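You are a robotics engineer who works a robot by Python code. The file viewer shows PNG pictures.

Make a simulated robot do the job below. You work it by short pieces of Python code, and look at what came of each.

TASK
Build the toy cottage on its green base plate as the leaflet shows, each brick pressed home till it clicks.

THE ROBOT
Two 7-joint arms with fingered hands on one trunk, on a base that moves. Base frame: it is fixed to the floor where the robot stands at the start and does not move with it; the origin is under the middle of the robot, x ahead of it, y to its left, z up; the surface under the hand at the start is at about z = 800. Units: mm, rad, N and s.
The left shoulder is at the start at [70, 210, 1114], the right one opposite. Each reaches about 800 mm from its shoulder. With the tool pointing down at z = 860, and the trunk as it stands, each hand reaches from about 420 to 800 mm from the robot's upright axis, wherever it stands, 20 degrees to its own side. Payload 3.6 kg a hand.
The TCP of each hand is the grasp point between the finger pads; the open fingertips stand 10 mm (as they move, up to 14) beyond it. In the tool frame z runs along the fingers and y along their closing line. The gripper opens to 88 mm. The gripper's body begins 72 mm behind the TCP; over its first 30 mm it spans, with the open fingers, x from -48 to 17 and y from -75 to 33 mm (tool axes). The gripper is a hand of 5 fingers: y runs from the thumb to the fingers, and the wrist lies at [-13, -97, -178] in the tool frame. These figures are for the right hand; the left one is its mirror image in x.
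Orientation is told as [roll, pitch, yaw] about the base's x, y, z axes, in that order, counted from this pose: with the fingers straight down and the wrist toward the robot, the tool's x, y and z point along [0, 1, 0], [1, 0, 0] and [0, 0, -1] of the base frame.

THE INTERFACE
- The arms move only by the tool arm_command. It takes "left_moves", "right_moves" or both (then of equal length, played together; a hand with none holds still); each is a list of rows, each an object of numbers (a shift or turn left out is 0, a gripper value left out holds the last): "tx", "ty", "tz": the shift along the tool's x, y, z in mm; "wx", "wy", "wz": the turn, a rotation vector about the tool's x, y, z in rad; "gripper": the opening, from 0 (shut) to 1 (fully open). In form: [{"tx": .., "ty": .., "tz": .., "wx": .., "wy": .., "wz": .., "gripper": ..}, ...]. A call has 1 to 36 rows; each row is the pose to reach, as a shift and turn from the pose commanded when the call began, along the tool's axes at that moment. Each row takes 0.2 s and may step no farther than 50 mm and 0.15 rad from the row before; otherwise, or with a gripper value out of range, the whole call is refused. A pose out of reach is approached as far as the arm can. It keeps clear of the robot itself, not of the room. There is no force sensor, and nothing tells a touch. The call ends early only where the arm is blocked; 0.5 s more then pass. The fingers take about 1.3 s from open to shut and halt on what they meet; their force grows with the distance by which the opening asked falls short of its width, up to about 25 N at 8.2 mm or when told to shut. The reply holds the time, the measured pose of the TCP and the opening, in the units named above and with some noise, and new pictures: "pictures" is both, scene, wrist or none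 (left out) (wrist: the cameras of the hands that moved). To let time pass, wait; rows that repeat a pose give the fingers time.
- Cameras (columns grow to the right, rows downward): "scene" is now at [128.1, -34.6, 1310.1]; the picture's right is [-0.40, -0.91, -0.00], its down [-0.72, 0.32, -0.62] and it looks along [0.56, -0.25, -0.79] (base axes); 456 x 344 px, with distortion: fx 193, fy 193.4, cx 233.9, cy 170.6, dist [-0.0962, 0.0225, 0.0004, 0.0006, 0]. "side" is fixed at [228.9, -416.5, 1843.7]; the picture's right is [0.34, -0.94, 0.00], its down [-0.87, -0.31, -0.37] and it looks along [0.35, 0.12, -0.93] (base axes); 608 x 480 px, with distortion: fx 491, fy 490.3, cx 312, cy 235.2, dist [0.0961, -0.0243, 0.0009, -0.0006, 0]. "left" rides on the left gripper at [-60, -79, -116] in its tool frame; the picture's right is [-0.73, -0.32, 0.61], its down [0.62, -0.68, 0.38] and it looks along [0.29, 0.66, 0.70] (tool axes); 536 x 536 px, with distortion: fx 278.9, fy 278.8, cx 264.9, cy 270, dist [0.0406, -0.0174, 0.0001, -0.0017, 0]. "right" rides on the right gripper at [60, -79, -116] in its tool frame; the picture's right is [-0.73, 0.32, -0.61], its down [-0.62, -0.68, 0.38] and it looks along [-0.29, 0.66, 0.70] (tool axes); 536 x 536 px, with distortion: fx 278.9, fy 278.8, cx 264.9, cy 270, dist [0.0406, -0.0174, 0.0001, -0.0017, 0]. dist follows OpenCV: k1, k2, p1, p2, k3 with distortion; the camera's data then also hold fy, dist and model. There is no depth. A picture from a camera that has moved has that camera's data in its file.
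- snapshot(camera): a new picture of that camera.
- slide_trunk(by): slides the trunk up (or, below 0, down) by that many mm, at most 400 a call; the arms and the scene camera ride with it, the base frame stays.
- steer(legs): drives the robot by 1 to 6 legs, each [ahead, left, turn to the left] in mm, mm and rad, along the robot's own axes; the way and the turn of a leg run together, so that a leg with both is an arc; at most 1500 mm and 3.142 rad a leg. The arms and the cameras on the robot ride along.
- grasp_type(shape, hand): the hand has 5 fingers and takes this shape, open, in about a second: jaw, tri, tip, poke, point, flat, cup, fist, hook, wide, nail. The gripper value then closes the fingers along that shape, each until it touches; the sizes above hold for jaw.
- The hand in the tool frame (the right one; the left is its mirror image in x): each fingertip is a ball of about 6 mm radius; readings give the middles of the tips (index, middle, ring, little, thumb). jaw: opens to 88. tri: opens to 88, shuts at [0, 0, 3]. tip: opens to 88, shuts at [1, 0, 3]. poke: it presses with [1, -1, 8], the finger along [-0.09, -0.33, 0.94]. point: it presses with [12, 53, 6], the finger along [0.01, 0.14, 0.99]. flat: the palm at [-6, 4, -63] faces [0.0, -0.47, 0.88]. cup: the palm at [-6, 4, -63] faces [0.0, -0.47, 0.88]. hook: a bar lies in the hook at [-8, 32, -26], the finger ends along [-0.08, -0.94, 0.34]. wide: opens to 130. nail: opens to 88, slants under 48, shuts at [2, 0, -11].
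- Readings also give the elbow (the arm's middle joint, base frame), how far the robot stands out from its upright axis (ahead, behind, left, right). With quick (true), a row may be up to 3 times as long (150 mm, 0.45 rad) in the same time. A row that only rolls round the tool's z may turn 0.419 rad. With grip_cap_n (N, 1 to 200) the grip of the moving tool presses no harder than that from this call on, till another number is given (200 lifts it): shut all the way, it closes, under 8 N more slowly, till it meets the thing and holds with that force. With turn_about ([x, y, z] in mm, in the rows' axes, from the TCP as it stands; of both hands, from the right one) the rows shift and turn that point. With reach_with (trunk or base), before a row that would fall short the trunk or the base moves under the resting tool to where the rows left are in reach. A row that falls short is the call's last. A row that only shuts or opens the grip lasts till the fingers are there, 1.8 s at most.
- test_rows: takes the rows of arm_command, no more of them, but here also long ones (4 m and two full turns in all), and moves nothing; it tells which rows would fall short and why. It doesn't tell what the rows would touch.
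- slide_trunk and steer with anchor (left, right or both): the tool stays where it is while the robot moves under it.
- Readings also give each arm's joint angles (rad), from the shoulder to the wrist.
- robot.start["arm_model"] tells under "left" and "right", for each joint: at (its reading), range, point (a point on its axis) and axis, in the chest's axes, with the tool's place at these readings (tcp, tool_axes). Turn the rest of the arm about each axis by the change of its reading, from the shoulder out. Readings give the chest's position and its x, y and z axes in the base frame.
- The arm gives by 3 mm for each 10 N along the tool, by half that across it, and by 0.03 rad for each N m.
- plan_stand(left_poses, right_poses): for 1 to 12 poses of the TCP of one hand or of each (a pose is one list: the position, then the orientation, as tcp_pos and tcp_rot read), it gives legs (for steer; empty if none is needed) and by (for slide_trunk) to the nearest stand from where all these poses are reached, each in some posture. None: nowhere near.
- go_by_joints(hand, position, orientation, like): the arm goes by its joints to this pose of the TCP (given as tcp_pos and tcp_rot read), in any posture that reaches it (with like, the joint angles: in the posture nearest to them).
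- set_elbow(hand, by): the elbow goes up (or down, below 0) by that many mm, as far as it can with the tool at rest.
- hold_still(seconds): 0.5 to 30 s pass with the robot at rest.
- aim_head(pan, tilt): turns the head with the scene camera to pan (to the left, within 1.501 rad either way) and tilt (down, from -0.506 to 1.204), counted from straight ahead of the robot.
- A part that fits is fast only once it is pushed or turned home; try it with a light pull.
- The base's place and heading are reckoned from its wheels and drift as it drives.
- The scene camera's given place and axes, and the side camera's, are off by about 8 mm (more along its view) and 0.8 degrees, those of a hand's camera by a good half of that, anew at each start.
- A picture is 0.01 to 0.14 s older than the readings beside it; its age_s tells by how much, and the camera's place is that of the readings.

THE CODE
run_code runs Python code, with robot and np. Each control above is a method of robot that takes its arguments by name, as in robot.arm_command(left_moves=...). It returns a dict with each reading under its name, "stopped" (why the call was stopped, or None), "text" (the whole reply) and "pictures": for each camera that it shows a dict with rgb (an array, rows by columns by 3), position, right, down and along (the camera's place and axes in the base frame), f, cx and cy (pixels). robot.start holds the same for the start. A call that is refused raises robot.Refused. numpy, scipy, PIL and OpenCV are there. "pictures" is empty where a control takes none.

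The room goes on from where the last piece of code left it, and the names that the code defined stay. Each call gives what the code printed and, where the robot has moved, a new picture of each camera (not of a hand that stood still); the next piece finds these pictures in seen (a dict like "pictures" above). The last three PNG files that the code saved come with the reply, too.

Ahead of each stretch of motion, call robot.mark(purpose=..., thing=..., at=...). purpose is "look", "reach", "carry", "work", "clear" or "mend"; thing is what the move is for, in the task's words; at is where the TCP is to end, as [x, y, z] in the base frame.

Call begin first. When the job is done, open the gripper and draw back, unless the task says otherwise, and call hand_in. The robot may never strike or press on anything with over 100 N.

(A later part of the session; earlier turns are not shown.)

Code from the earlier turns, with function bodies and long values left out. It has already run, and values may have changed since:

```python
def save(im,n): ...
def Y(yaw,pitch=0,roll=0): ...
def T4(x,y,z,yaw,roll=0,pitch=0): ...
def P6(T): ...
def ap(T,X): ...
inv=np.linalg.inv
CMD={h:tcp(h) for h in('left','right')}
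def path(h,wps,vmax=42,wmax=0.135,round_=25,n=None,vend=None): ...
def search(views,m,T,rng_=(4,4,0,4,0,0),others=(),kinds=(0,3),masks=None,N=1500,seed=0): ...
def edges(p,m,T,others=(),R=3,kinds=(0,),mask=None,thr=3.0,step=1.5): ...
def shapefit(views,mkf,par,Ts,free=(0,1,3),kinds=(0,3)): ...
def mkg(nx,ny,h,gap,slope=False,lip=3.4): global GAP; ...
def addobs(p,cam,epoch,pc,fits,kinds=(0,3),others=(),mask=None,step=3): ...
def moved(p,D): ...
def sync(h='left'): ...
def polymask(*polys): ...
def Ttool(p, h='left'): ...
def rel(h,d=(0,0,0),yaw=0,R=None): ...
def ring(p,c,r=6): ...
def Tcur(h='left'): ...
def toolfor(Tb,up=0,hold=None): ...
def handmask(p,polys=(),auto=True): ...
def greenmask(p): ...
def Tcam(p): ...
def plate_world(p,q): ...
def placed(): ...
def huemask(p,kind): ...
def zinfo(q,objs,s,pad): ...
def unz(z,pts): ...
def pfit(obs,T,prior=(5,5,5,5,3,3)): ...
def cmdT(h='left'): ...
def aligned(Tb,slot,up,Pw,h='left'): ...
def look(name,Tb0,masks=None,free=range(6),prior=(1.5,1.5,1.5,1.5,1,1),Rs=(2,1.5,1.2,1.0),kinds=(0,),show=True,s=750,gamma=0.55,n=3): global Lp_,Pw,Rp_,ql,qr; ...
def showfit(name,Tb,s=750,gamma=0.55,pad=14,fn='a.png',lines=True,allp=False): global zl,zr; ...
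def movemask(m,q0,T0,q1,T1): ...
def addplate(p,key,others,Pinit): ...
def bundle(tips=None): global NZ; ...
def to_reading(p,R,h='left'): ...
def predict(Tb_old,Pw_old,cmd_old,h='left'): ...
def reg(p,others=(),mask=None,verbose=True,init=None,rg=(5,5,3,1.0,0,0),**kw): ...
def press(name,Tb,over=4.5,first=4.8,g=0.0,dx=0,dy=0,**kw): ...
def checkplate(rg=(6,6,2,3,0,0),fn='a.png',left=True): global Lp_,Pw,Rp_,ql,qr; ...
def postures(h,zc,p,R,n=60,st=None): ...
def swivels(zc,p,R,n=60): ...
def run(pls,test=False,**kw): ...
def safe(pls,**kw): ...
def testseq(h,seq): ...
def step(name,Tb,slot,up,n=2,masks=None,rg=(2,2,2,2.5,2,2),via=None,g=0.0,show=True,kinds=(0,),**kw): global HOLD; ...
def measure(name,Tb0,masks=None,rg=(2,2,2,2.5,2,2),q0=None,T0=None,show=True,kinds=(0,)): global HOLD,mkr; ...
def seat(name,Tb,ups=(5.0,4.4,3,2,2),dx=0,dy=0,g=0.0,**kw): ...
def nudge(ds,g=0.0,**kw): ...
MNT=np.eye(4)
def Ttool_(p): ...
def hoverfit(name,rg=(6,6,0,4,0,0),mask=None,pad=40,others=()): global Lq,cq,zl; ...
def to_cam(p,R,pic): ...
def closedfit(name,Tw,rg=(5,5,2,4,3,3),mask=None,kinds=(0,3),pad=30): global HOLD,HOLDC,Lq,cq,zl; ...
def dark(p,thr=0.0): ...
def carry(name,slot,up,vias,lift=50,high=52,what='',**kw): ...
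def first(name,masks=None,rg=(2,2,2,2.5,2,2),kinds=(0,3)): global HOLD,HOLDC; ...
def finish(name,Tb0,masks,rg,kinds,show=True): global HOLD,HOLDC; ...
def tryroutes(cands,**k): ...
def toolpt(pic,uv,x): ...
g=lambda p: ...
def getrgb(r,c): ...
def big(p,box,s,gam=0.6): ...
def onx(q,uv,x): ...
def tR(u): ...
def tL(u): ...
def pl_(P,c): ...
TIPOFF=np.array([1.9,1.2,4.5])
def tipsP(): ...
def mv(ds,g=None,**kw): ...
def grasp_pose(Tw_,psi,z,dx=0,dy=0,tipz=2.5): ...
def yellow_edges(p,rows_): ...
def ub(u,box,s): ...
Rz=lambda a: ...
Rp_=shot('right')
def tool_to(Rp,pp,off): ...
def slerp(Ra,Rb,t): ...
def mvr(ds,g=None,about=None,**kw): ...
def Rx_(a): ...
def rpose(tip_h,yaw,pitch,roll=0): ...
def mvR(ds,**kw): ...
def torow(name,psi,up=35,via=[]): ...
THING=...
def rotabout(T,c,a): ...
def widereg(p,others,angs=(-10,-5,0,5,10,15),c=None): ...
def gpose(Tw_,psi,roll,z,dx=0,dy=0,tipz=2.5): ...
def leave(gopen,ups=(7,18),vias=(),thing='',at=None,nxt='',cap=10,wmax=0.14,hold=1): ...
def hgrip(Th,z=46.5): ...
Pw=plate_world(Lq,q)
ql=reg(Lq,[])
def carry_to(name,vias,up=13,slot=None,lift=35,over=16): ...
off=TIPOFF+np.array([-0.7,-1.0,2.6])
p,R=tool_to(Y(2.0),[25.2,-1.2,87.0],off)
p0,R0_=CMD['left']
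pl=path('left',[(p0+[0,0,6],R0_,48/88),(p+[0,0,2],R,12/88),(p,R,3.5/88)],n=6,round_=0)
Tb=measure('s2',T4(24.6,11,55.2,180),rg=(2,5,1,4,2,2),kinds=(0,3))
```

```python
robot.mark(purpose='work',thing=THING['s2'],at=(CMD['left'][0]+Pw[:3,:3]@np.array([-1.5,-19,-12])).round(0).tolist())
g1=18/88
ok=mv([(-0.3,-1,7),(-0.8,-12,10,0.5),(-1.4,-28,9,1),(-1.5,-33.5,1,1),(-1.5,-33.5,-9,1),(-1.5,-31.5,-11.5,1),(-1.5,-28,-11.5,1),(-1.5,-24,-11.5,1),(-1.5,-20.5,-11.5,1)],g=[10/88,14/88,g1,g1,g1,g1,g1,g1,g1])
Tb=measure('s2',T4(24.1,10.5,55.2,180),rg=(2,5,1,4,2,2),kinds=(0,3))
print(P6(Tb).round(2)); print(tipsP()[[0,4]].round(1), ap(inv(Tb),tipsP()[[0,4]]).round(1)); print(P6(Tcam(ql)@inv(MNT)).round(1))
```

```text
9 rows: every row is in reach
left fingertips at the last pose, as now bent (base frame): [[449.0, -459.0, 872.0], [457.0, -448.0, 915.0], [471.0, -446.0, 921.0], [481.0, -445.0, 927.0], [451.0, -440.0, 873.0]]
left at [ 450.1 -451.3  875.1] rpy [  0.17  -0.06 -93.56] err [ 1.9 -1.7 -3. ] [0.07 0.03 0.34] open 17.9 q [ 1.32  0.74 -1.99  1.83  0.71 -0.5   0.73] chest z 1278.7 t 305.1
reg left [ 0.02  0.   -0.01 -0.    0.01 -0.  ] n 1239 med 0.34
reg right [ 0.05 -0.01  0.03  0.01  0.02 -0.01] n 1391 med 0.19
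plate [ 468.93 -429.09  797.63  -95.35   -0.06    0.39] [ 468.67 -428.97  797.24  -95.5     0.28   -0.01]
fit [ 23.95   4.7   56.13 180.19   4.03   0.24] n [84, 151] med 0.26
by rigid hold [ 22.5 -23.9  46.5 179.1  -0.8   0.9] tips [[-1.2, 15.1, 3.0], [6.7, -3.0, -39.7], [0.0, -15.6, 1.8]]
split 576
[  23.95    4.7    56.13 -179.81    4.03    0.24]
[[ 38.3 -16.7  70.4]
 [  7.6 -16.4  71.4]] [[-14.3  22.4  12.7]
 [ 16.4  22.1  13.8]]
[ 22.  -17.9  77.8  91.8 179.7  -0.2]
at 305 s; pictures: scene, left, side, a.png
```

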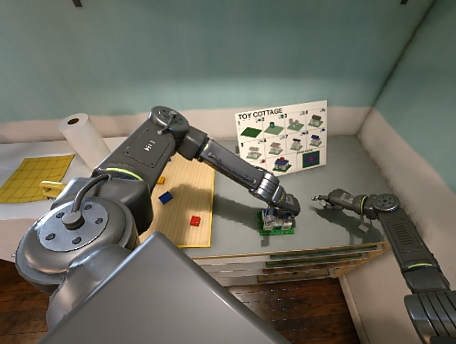

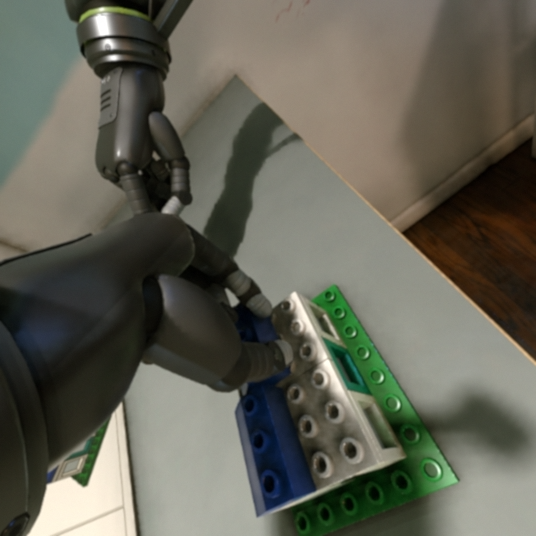

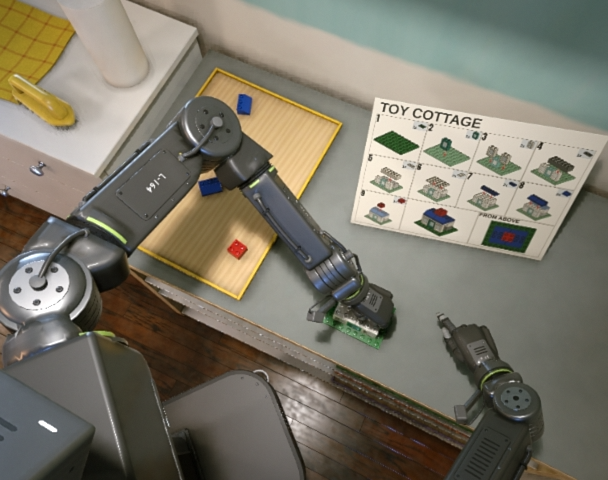

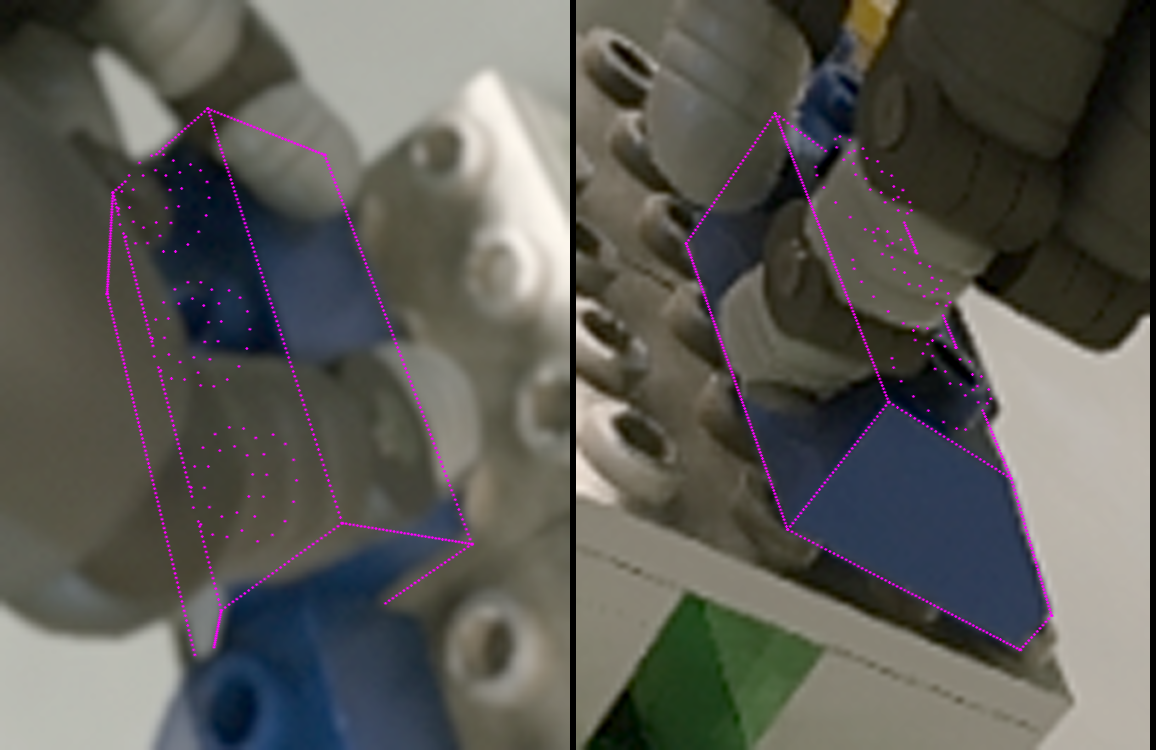

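```python
save(big(Rp_,(120,60,230,170),9,0.55),'b.png')
robot.mark(purpose='mend',thing=THING['s2'],at=(CMD['left'][0]+Pw[:3,:3]@np.array([0,-4,-5])).round(0).tolist())
ok=mv([(0,-1.5,-1.2),(0.5,-4,-4),(0.8,-4.5,-6.5)])
Tb=measure('s2',T4(24.0,4.3,55.3,180),rg=(1.5,2,1,3,3,2),kinds=(0,3))
print(P6(Tb).round(2)); print(tipsP()[[0,4]].round(1), ap(inv(Tb),tipsP()[[0,4]]).round(1)); print(P6(Tcam(ql)@inv(MNT)).round(1))
```

```text
3 rows: every row is in reach
left fingertips at the last pose, as now bent (base frame): [[444.0, -465.0, 865.0], [453.0, -448.0, 908.0], [467.0, -446.0, 914.0], [477.0, -446.0, 920.0], [447.0, -434.0, 866.0]]
left at [ 446.2 -449.6  868.8] rpy [  0.23  -0.06 -93.56] err [ 2.6  0.3 -2.8] [ 0.07 -0.03  0.34] open 18.0 q [ 1.29  0.74 -1.98  1.82  0.68 -0.51  0.75] chest z 1278.7 t 306.1
reg left [ 0.03  0.   -0.02 -0.    0.01 -0.01] n 1214 med 0.33
reg right [ 0.02  0.01  0.05  0.    0.01 -0.01] n 1356 med 0.22
plate [ 468.23 -428.85  796.98  -95.17   -0.36    0.46] [ 468.93 -429.05  797.14  -95.38    0.07   -0.06]
fit [  24.27    4.04   55.42 -179.74   -0.37    0.05] n [77, 138] med 0.18
by rigid hold [  22.8    1.1   50.5 -180.     3.7    0.3] tips [[-1.2, 15.1, 3.0], [6.7, -3.0, -39.7], [0.0, -15.6, 1.8]]
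split 563
[  24.27    4.04   55.42 -179.74   -0.37    0.05]
[[ 38.3 -21.5  64.6]
 [  7.6 -21.1  65.6]] [[-14.   25.5   9.4]
 [ 16.8  25.   10.4]]
[ 22.  -22.7  72.   91.6 179.6  -0.5]
at 306 s; pictures: scene, left, side, b.png, a.png
```

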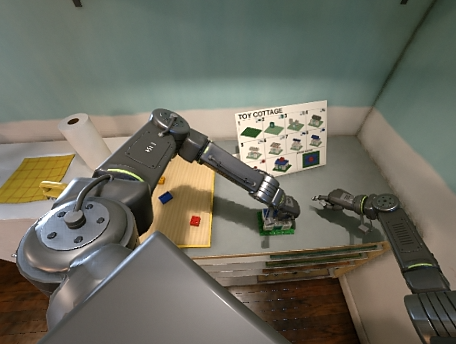

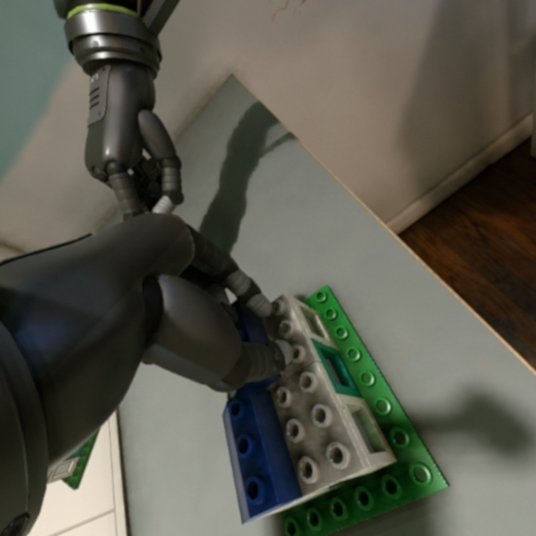

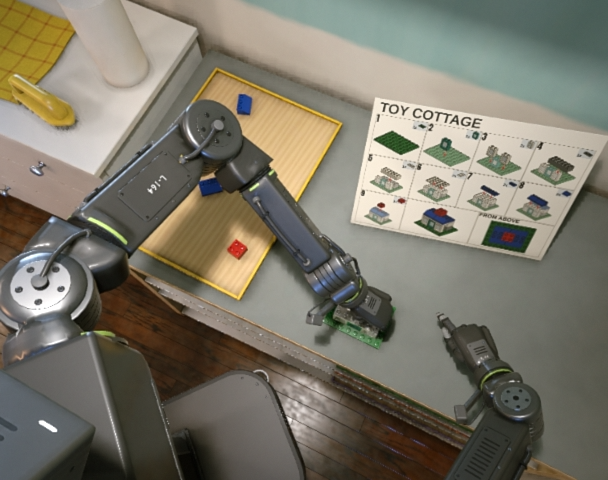

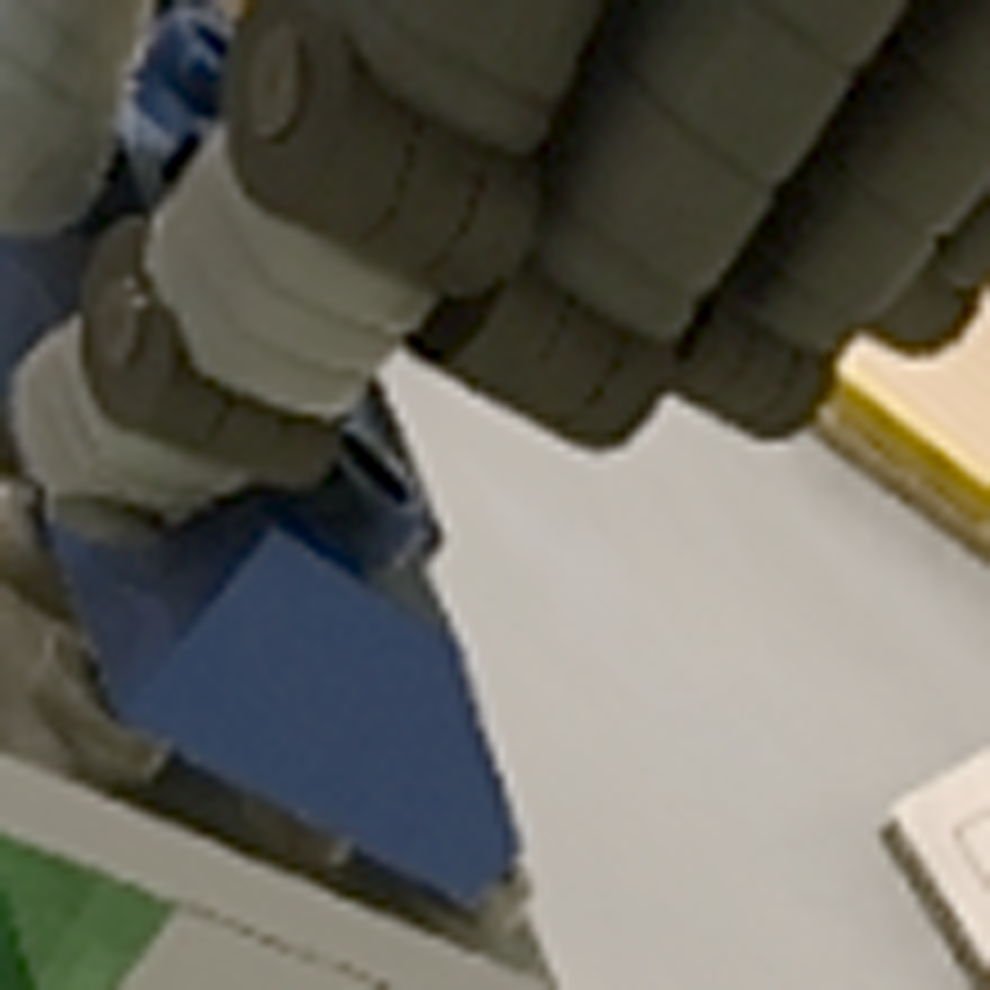

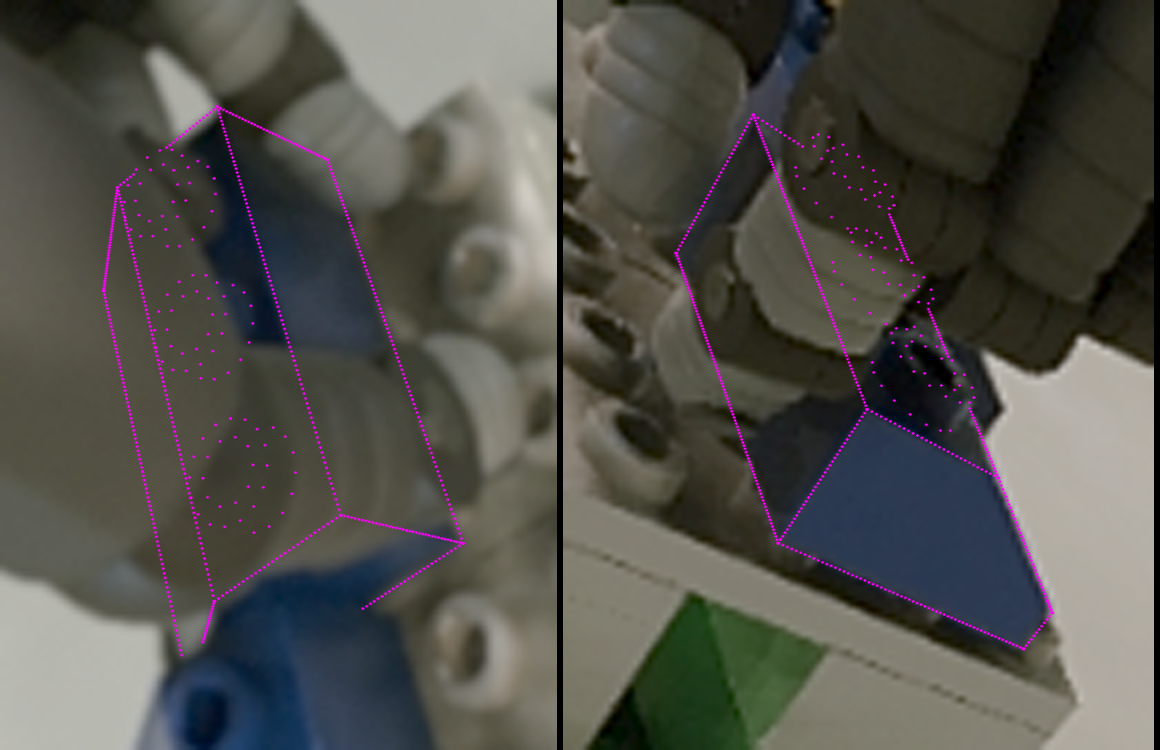

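```python
c_=tipsP()[[0,4]].mean(0)
robot.mark(purpose='work',thing=THING['s2'],at=(CMD['left'][0]+Pw[:3,:3]@np.array([1,14,-2])).round(0).tolist())
ok=mvr([(0.5,0.3,-1,5,0,0),(1,0.8,-2,10,0,0),(1,2.5,-2,10,0,0),(1,4.2,-2.2,10,0,0),(1,6,-2.4,10,0,0),(1,7.6,-2.4,10,0,0)],about=c_)
Tb=measure('s2',T4(24.1,7.5,55.3,180),rg=(1.5,4,1,3,3,2),kinds=(0,3))
print(P6(Tb).round(2)); print(tipsP()[[0,4]].round(1), ap(inv(Tb),tipsP()[[0,4]]).round(1)); print(P6(Tcam(ql)@inv(MNT)).round(1))
```

```text
6 rows: every row is in reach
left fingertips at the last pose, as now bent (base frame): [[450.0, -467.0, 862.0], [452.0, -449.0, 906.0], [465.0, -447.0, 914.0], [474.0, -446.0, 922.0], [453.0, -436.0, 863.0]]
left at [ 451.4 -452.7  865.8] rpy [ 10.03  -0.23 -93.74] err [ 1.5 -1.2 -3. ] [0.12 0.17 0.29] open 18.0 q [ 1.22  0.73 -1.92  1.87  0.44 -0.68  0.82] chest z 1278.7 t 307.7
reg left [ 0.02  0.02 -0.02 -0.01  0.01 -0.  ] n 1218 med 0.34
reg right [-0.01  0.01  0.01 -0.    0.   -0.  ] n 1355 med 0.2
plate [ 468.   -429.09  797.35  -95.05   -0.47    0.4 ] [ 468.91 -428.95  797.12  -95.35   -0.03   -0.06]
fit [ 24.65   7.88  55.47 180.06  -0.78   0.09] n [70, 115] med 0.18
by rigid hold [  26.8   12.    56.5 -179.9  -10.3   -0.1] tips [[-1.2, 15.1, 3.0], [6.7, -3.0, -39.7], [0.0, -15.6, 1.8]]
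split 567
[  24.65    7.88   55.47 -179.94   -0.78    0.09]
[[ 40.3 -14.6  61.9]
 [  9.6 -14.4  63. ]] [[-15.7  22.4   6.8]
 [ 15.1  22.1   7.9]]
[ 24.  -17.   69.   91.5 179.4 -10.5]
at 308 s; pictures: scene, left, side, a.png
```

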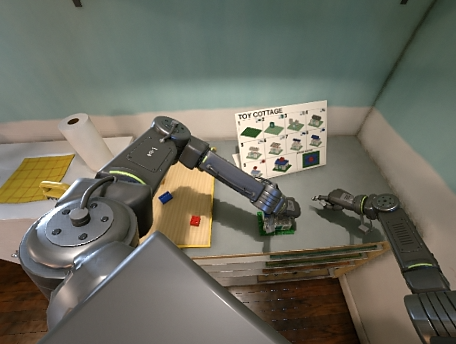

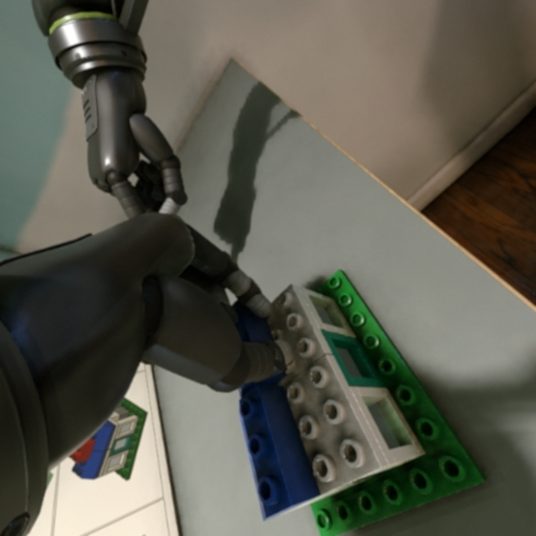

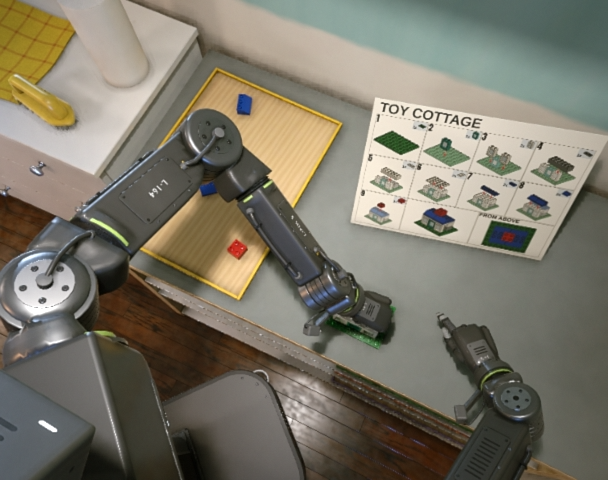

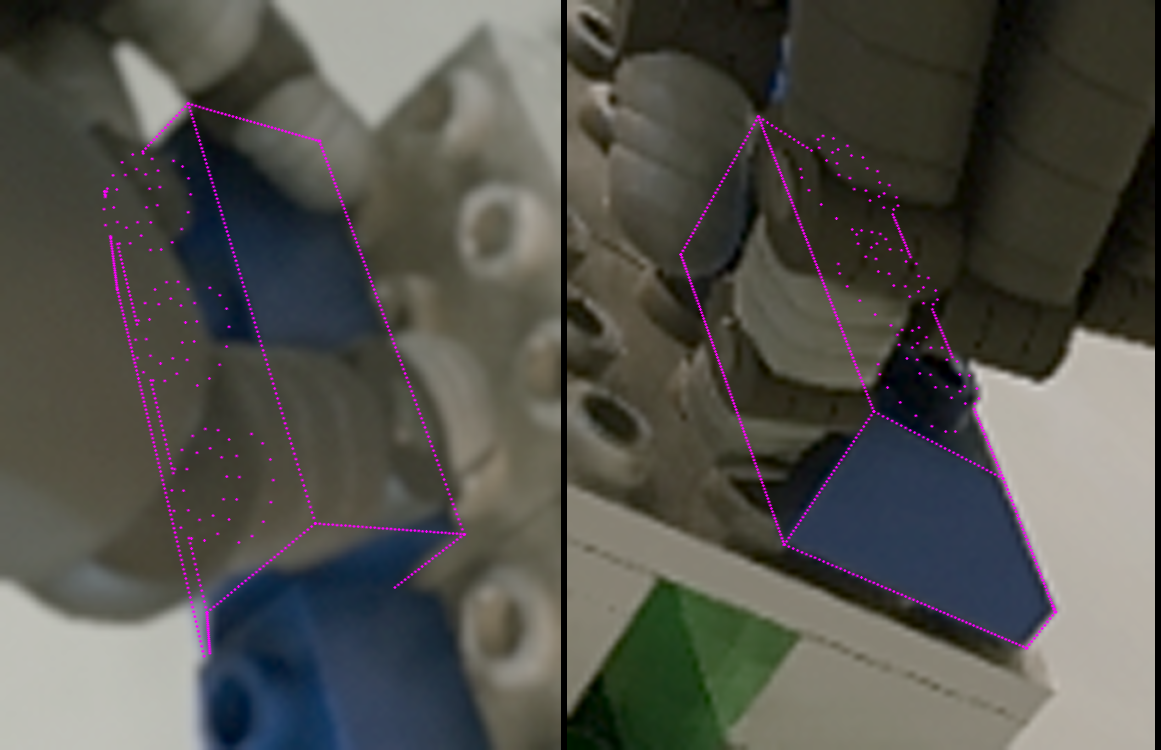

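```python
ok=mv([(-0.1,2,0.5),(-0.25,4.3,0.8),(-0.4,6.5,0.8)])
Tb=measure('s2',T4(24.1,14.3,55.2,180),rg=(1.5,2,1,3,3,2),kinds=(0,3))
print(P6(Tb).round(2)); print(tipsP()[[0,4]].round(1), ap(inv(Tb),tipsP()[[0,4]]).round(1)); print(P6(Tcam(ql)@inv(MNT)).round(1))
```

```text
3 rows: every row is in reach
left fingertips at the last pose, as now bent (base frame): [[457.0, -467.0, 863.0], [458.0, -449.0, 907.0], [471.0, -447.0, 915.0], [480.0, -446.0, 923.0], [460.0, -436.0, 864.0]]
left at [ 457.7 -452.1  866.4] rpy [ 10.03  -0.11 -93.74] err [ 1.2 -0.4 -3.2] [0.23 0.16 0.29] open 18.0 q [ 1.22  0.74 -1.92  1.86  0.45 -0.66  0.81] chest z 1278.7 t 308.8
reg left [ 0.06  0.11 -0.06 -0.03  0.03  0.01] n 1268 med 0.34
reg right [ 0.    0.    0.01 -0.    0.   -0.  ] n 1395 med 0.21
plate [ 469.03 -429.97  797.29  -95.04   -0.52    0.5 ] [ 468.79 -429.06  797.16  -95.34   -0.05   -0.09]
fit [  23.82   13.75   55.8  -179.71   -1.09   -0.78] n [71, 126] med 0.16
by rigid hold [  22.6   12.9   56.2 -180.    -0.8    0.1] tips [[-1.2, 15.1, 3.0], [6.7, -3.0, -39.7], [0.0, -15.6, 1.8]]
split 534
[  23.82   13.75   55.8  -179.71   -1.09   -0.78]
[[38.8 -8.6 62.4]
 [ 8.1 -8.4 63.4]] [[-14.8  22.3   7.3]
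 [ 16.   21.9   7.8]]
[ 22.5 -11.1  69.5  91.5 179.2 -10.6]
at 309 s; pictures: scene, left, side, a.png
```

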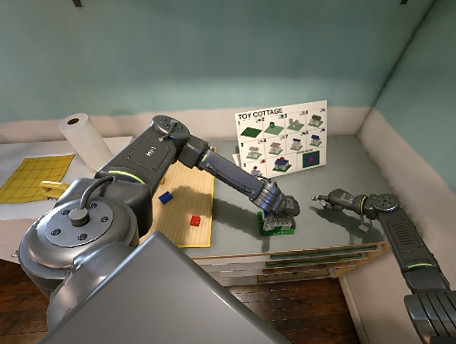

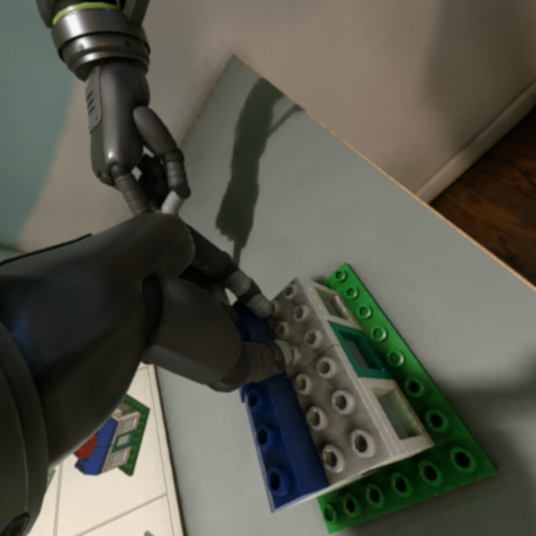

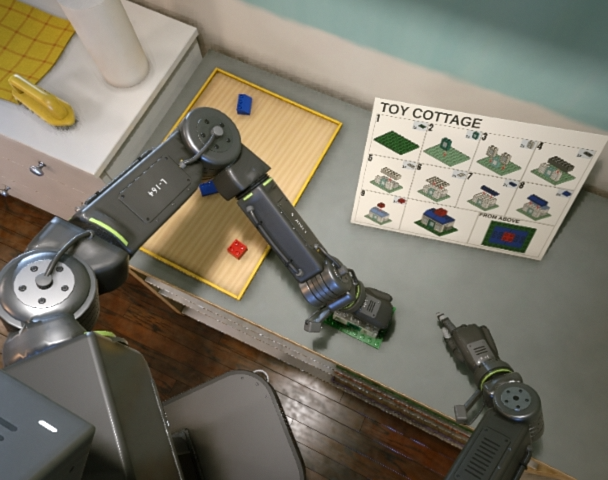

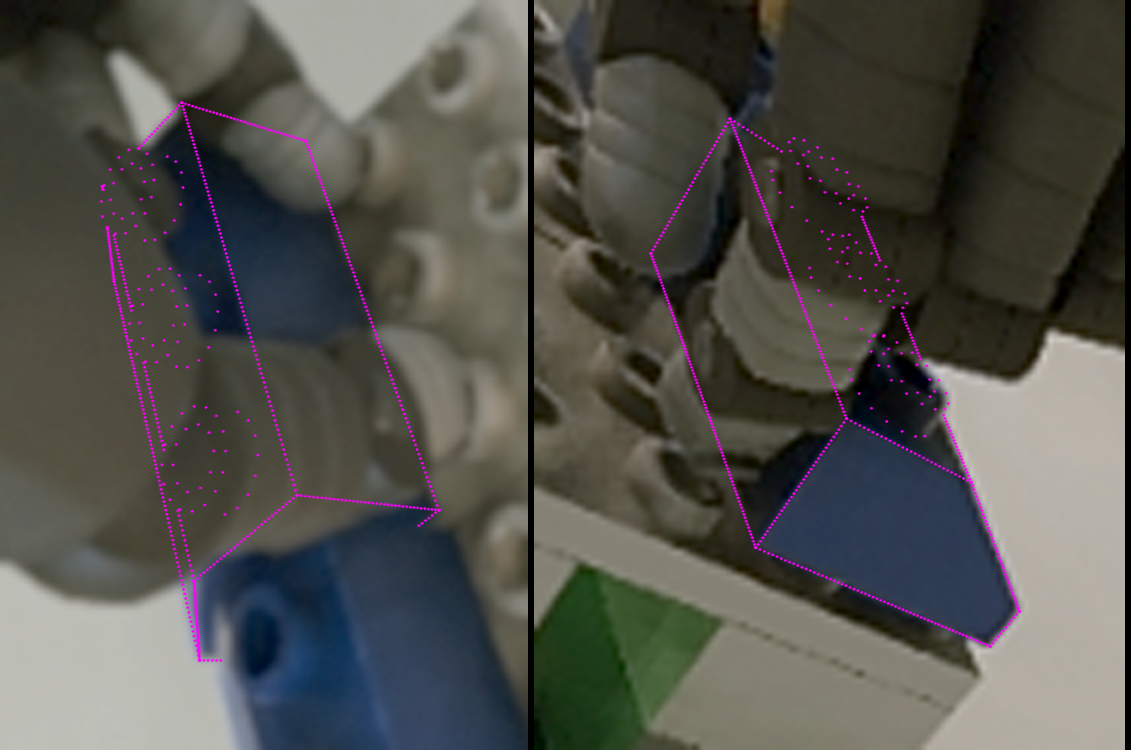

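```python
ok=mv([(0.3,1.1,-0.2),(0.5,2.2,-0.4)])
Tb=measure('s2',T4(24.0,15.8,55.0,180),rg=(1.0,1.5,1,2,3,2),kinds=(0,3))
print(P6(Tb).round(2)); print(tipsP()[[0,4]].round(1), ap(inv(Tb),tipsP()[[0,4]]).round(1)); print(P6(Tcam(ql)@inv(MNT)).round(1))
```

```text
2 rows: every row is in reach
left fingertips at the last pose, as now bent (base frame): [[459.0, -468.0, 863.0], [460.0, -450.0, 906.0], [473.0, -447.0, 915.0], [482.0, -447.0, 922.0], [462.0, -437.0, 864.0]]
left at [ 459.8 -452.5  866.7] rpy [  9.97  -0.29 -93.68] err [ 1.2 -0.2 -2.4] [0.07 0.23 0.34] open 18.0 q [ 1.25  0.73 -1.95  1.86  0.45 -0.65  0.83] chest z 1275.9 t 309.7
reg left [ 0.04  0.01 -0.03 -0.01  0.01 -0.01] n 1268 med 0.36
reg right [ 0.02  0.02  0.03 -0.    0.01 -0.01] n 1428 med 0.21
plate [ 469.87 -428.98  797.58  -95.06   -0.34    0.34] [ 468.91 -429.14  797.21  -95.35    0.1    -0.04]
fit [ 24.13  16.26  55.04 179.94  -3.32   0.09] n [81, 151] med 0.16
by rigid hold [  25.3   15.3   55.7 -179.6   -0.9   -0.8] tips [[-1.2, 15.1, 3.0], [6.7, -3.0, -39.7], [0.0, -15.6, 1.8]]
split 534
[ 24.13  16.26  55.04 179.94  -3.32   0.09]
[[39.4 -6.5 61.7]
 [ 8.7 -6.3 62.7]] [[-15.3  22.3   8. ]
 [ 15.4  22.1   9. ]]
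[ 23.1  -8.9  68.8  91.6 179.3 -10.4]
at 310 s; pictures: scene, side, a.png
```

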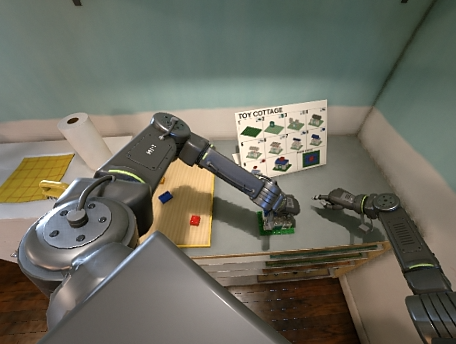

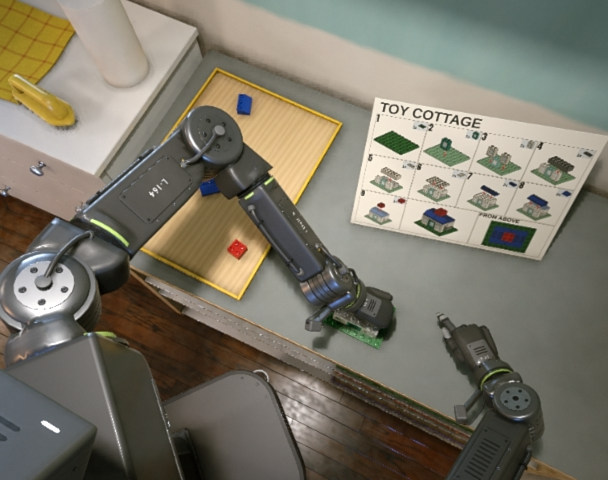

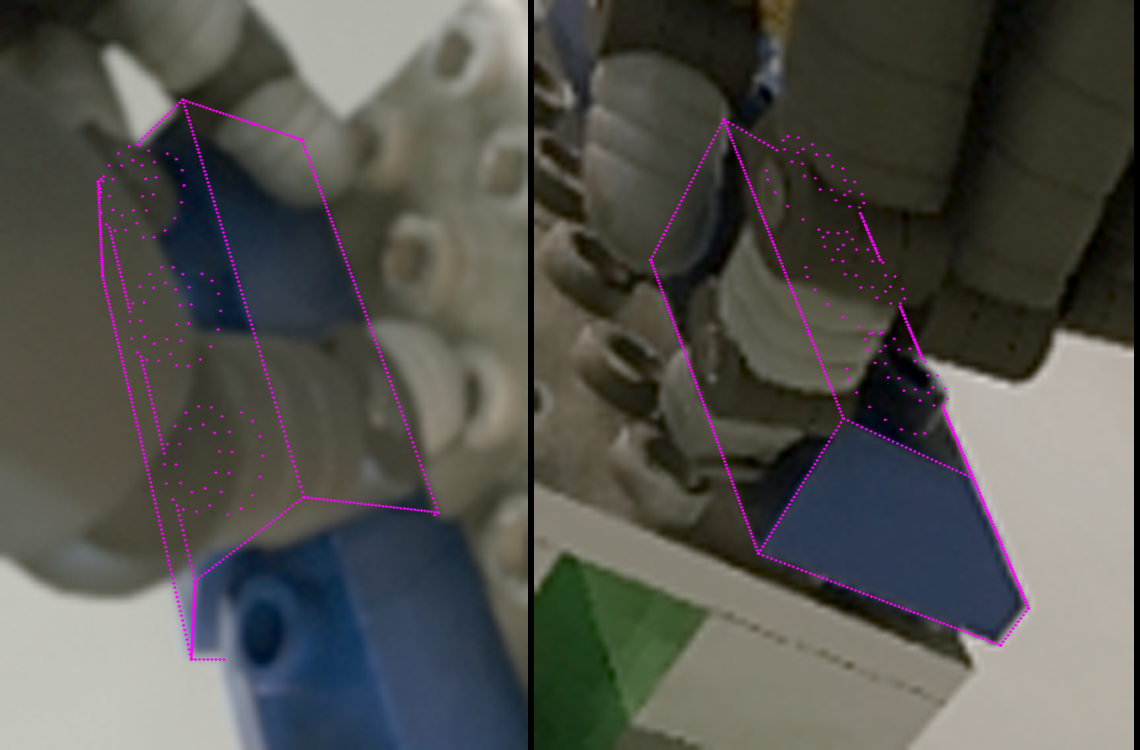

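```python
c_=tipsP()[[0,4]].mean(0); print(c_)
robot.mark(purpose='reach',thing=THING['s2'],at=(CMD['left'][0]+Pw[:3,:3]@np.array([0,20,24])).round(0).tolist())
ok=mvr([(0,-3,0.5,0,0,0),(0,-4.5,11,-2,0,0),(0,-3,23,-5,0,0),(0,7,26.5,-8,0,0),(0,16.5,25.5,-10,0,0),(0,19.6,24,-10,0,0)],g=[18/88,18/88,13/88,8/88,5/88,5/88],about=c_)
Tb=measure('s2',T4(24.0,16,54.8,180),rg=(1.0,1.5,1,2,3,2),kinds=(0,3))
print(P6(Tb).round(2)); print(tipsP()[[0,4]].round(1), ap(inv(Tb),tipsP()[[0,4]]).round(1)); print(P6(Tcam(ql)@inv(MNT)).round(1))
```

```text
[24.07452569 -6.37001299 62.23001109]
6 rows: every row is in reach
left fingertips at the last pose, as now bent (base frame): [[479.0, -470.0, 887.0], [488.0, -452.0, 930.0], [502.0, -450.0, 936.0], [512.0, -450.0, 942.0], [482.0, -439.0, 888.0]]
left at [ 480.  -454.8  890.7] rpy [  0.06   0.11 -93.68] err [ 0.6 -0.5 -2.7] [0.27 0.13 0.24] open 7.0 q [ 1.43  0.76 -2.06  1.78  0.91 -0.43  0.59] chest z 1275.9 t 311.4
reg left [-0.01  0.    0.    0.   -0.    0.  ] n 1232 med 0.34
reg right [ 0.01 -0.    0.01  0.    0.   -0.  ] n 1546 med 0.2
plate [ 469.8  -429.86  798.22  -95.15    0.23   -0.01] [ 468.86 -429.21  797.32  -95.39    0.24   -0.05]
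fit [  24.04   16.04   55.   -180.04   -2.24   -0.2 ] n [196, 182] med 0.22
by rigid hold [ 24.   34.4  74.  180.    7.2  -0.4] tips [[-2.0, 6.6, 3.1], [6.7, -3.0, -39.7], [0.6, -9.2, 2.2]]
split 608
[ 24.04  16.04  55.   179.96  -2.24  -0.2 ]
[[31.  13.4 85.3]
 [15.2 15.5 86.2]] [[-6.9  1.5 30.4]
 [ 9.  -0.7 31.2]]
[  23.2   13.3   92.9   91.5 -180.     0.1]
at 311 s; pictures: scene, left, side, a.png
```

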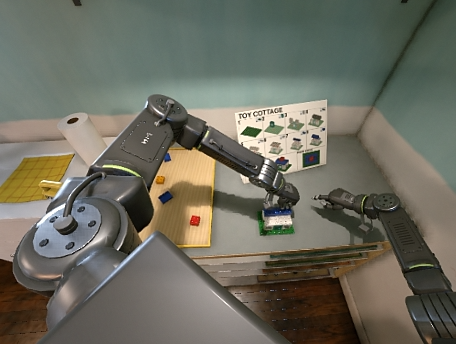

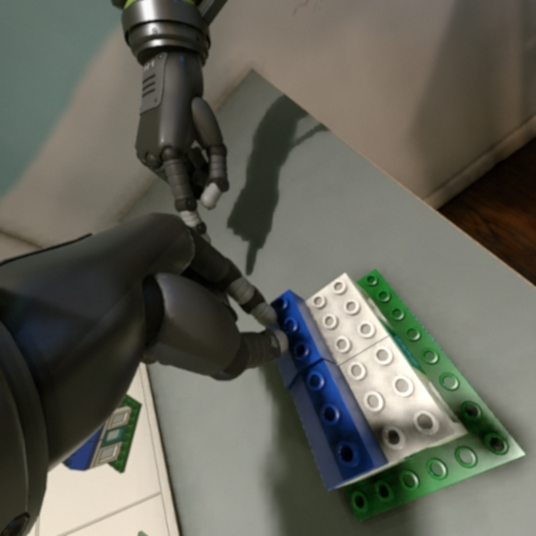

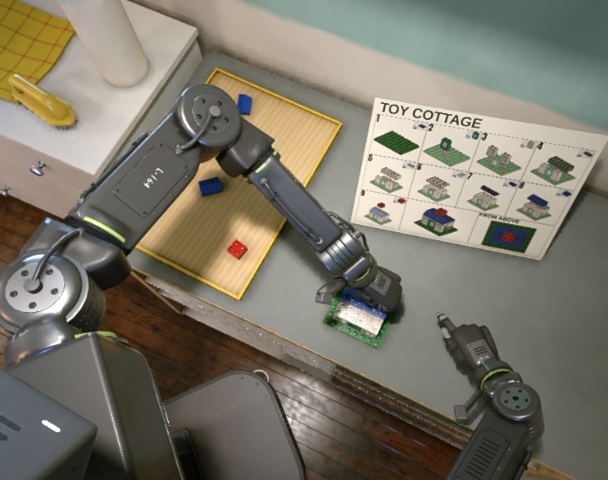

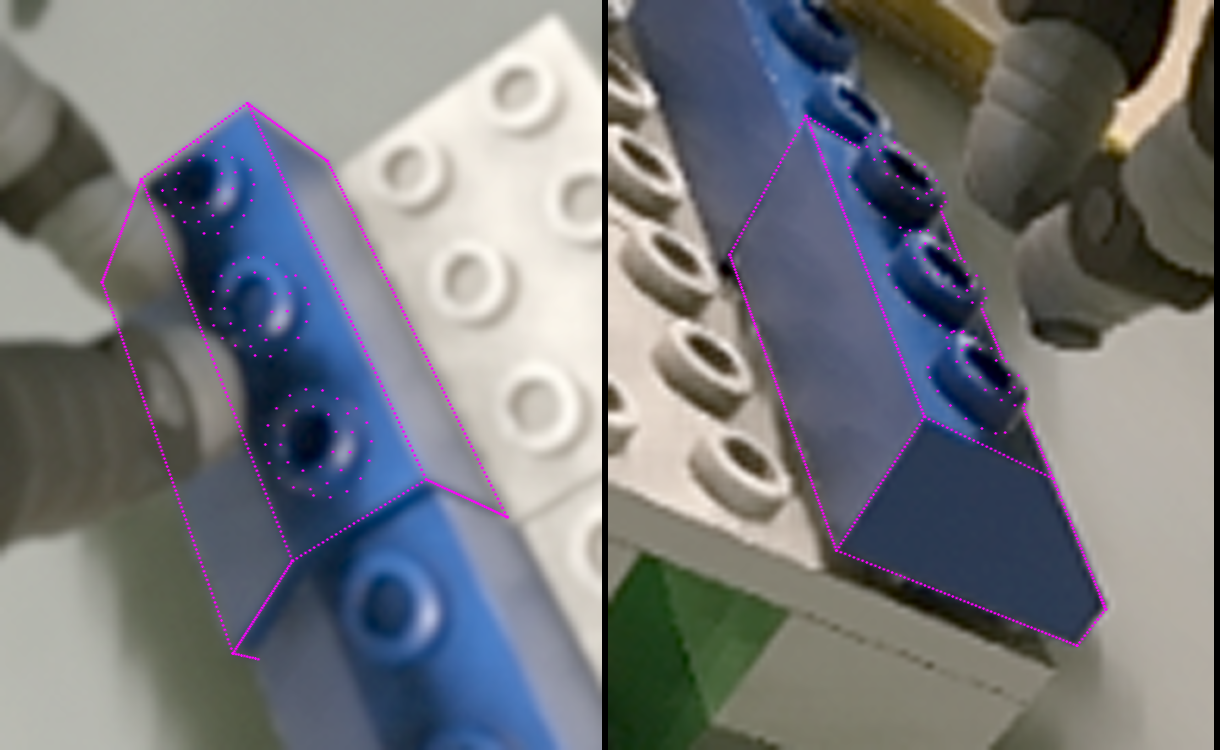

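```python
robot.mark(purpose='work',thing=THING['s2'],at=(CMD['left'][0]+[0,0,-10]).round(0).tolist())
ok=mv([(0.8,-1.2,-2.5,1),(0.8,-1.2,-5.5,1),(0.8,-1.2,-8,1),(0.8,-1.2,-9.5,1)])
Tb=measure('s2',T4(24.0,16,54.3,180),rg=(1.0,1.5,2,2,3,2),kinds=(0,3))
print(P6(Tb).round(2)); print(tipsP()[[0,4]].round(1), ap(inv(Tb),tipsP()[[0,4]]).round(1)); print(P6(Tcam(ql)@inv(MNT)).round(1))
```

```text
4 rows: every row is in reach
left fingertips at the last pose, as now bent (base frame): [[479.0, -462.0, 877.0], [487.0, -453.0, 920.0], [501.0, -451.0, 928.0], [510.0, -450.0, 933.0], [481.0, -447.0, 878.0]]
left at [ 478.9 -455.8  884. ] rpy [  0.06  -0.06 -92.65] err [ 0.7 -0.8  0.1] [0.1  0.15 0.27] open 4.7 q [ 1.4   0.75 -2.04  1.76  0.87 -0.44  0.63] chest z 1276.1 t 312.5
reg left [-0.04  0.    0.02  0.   -0.01  0.01] n 1226 med 0.34
reg right [ 0.03 -0.01  0.01  0.    0.01 -0.  ] n 1546 med 0.2
plate [ 469.07 -429.51  796.93  -95.33    0.41   -0.36] [ 468.79 -429.32  796.29  -95.39    0.2     0.  ]
fit [  24.17   16.01   54.96 -179.88   -4.72   -1.18] n [189, 203] med 0.25
by rigid hold [  25.7   16.    49.4 -178.8   -2.1   -0.4] tips [[-1.5, 7.5, 4.6], [6.7, -3.0, -39.7], [0.6, -9.2, 2.2]]
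split 592
[  24.17   16.01   54.96 -179.88   -4.72   -1.18]
[[34.4 13.3 76.3]
 [17.7 14.7 78.8]] [[-9.8  0.9 21.7]
 [ 7.  -0.6 23.8]]
[  25.8   12.6   85.5   92.6 -179.6    0.2]
at 313 s; pictures: scene, left, side, a.png
```

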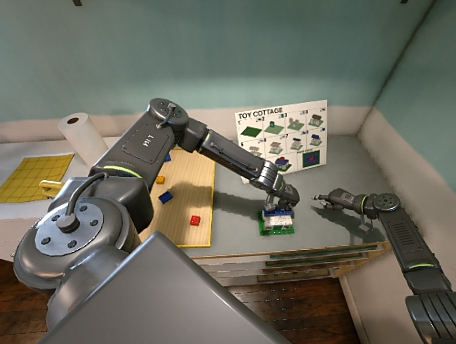

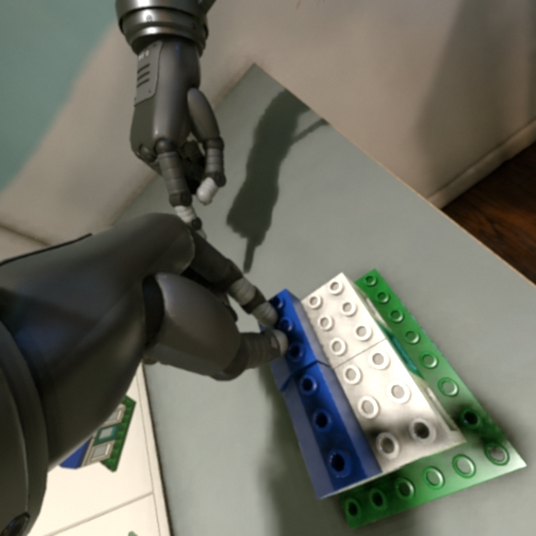

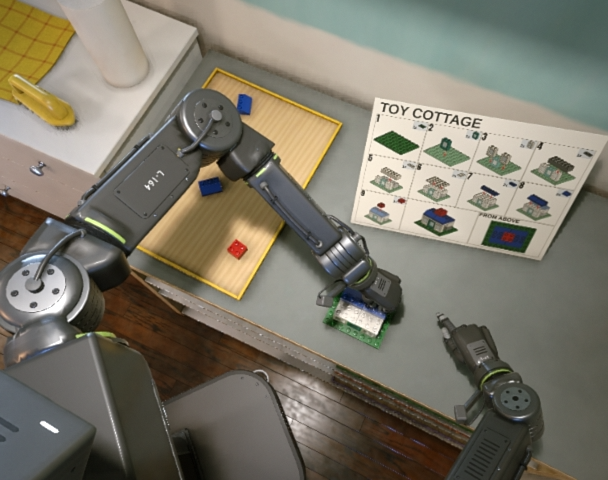

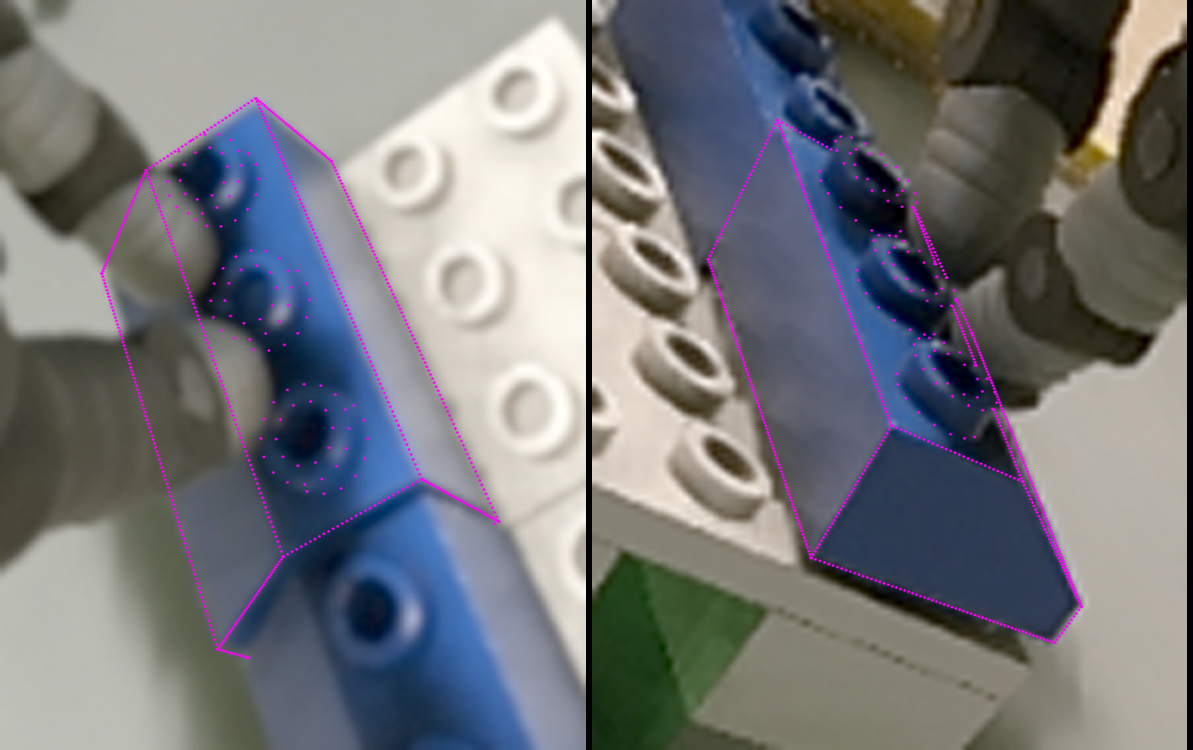

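```python
ok=mv([(-0.5,1.0,0),(-1.0,2.2,0),(-1.0,2.4,-0.5)])
Tb=measure('s2',T4(24.0,16,54.6,180),rg=(1.0,1.5,2,2,5,2),kinds=(0,3))
print(P6(Tb).round(2)); print(tipsP()[[0,4]].round(1), ap(inv(Tb),tipsP()[[0,4]]).round(1)); print(P6(Tcam(ql)@inv(MNT)).round(1))
```

```text
3 rows: every row is in reach
left fingertips at the last pose, as now bent (base frame): [[481.0, -463.0, 876.0], [490.0, -452.0, 920.0], [504.0, -450.0, 926.0], [514.0, -449.0, 932.0], [483.0, -446.0, 878.0]]
left at [ 479.5 -454.3  881.4] rpy [  0.    -0.06 -92.76] err [-1.2 -0.  -2. ] [0.1  0.2  0.16] open 3.3 q [ 1.4   0.75 -2.05  1.76  0.88 -0.43  0.61] chest z 1275.9 t 313.5
reg left [ 0.03  0.06 -0.03 -0.02  0.01 -0.  ] n 1254 med 0.37
reg right [ 0.01  0.01  0.02 -0.    0.   -0.  ] n 1558 med 0.2
plate [ 470.32 -428.83  799.09  -95.23    0.34    0.05] [ 468.92 -429.31  796.33  -95.39    0.22    0.01]
fit [  23.9    16.03   54.13 -179.73   -2.78   -0.68] n [184, 185] med 0.24
by rigid hold [ 23.   15.1  50.4 179.9  -4.7  -0.8] tips [[-1.5, 7.5, 4.6], [6.7, -3.0, -39.7], [-0.8, -8.5, 2.6]]
split 596
[  23.9    16.03   54.13 -179.73   -2.78   -0.68]
[[32.9 14.5 76.5]
 [16.9 14.5 78.5]] [[-8.7  0.5 22.5]
 [ 7.3  0.3 24.3]]
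[ 24.2  13.8  85.6  92.4 179.9   0.2]
at 314 s; pictures: scene, side, a.png
```

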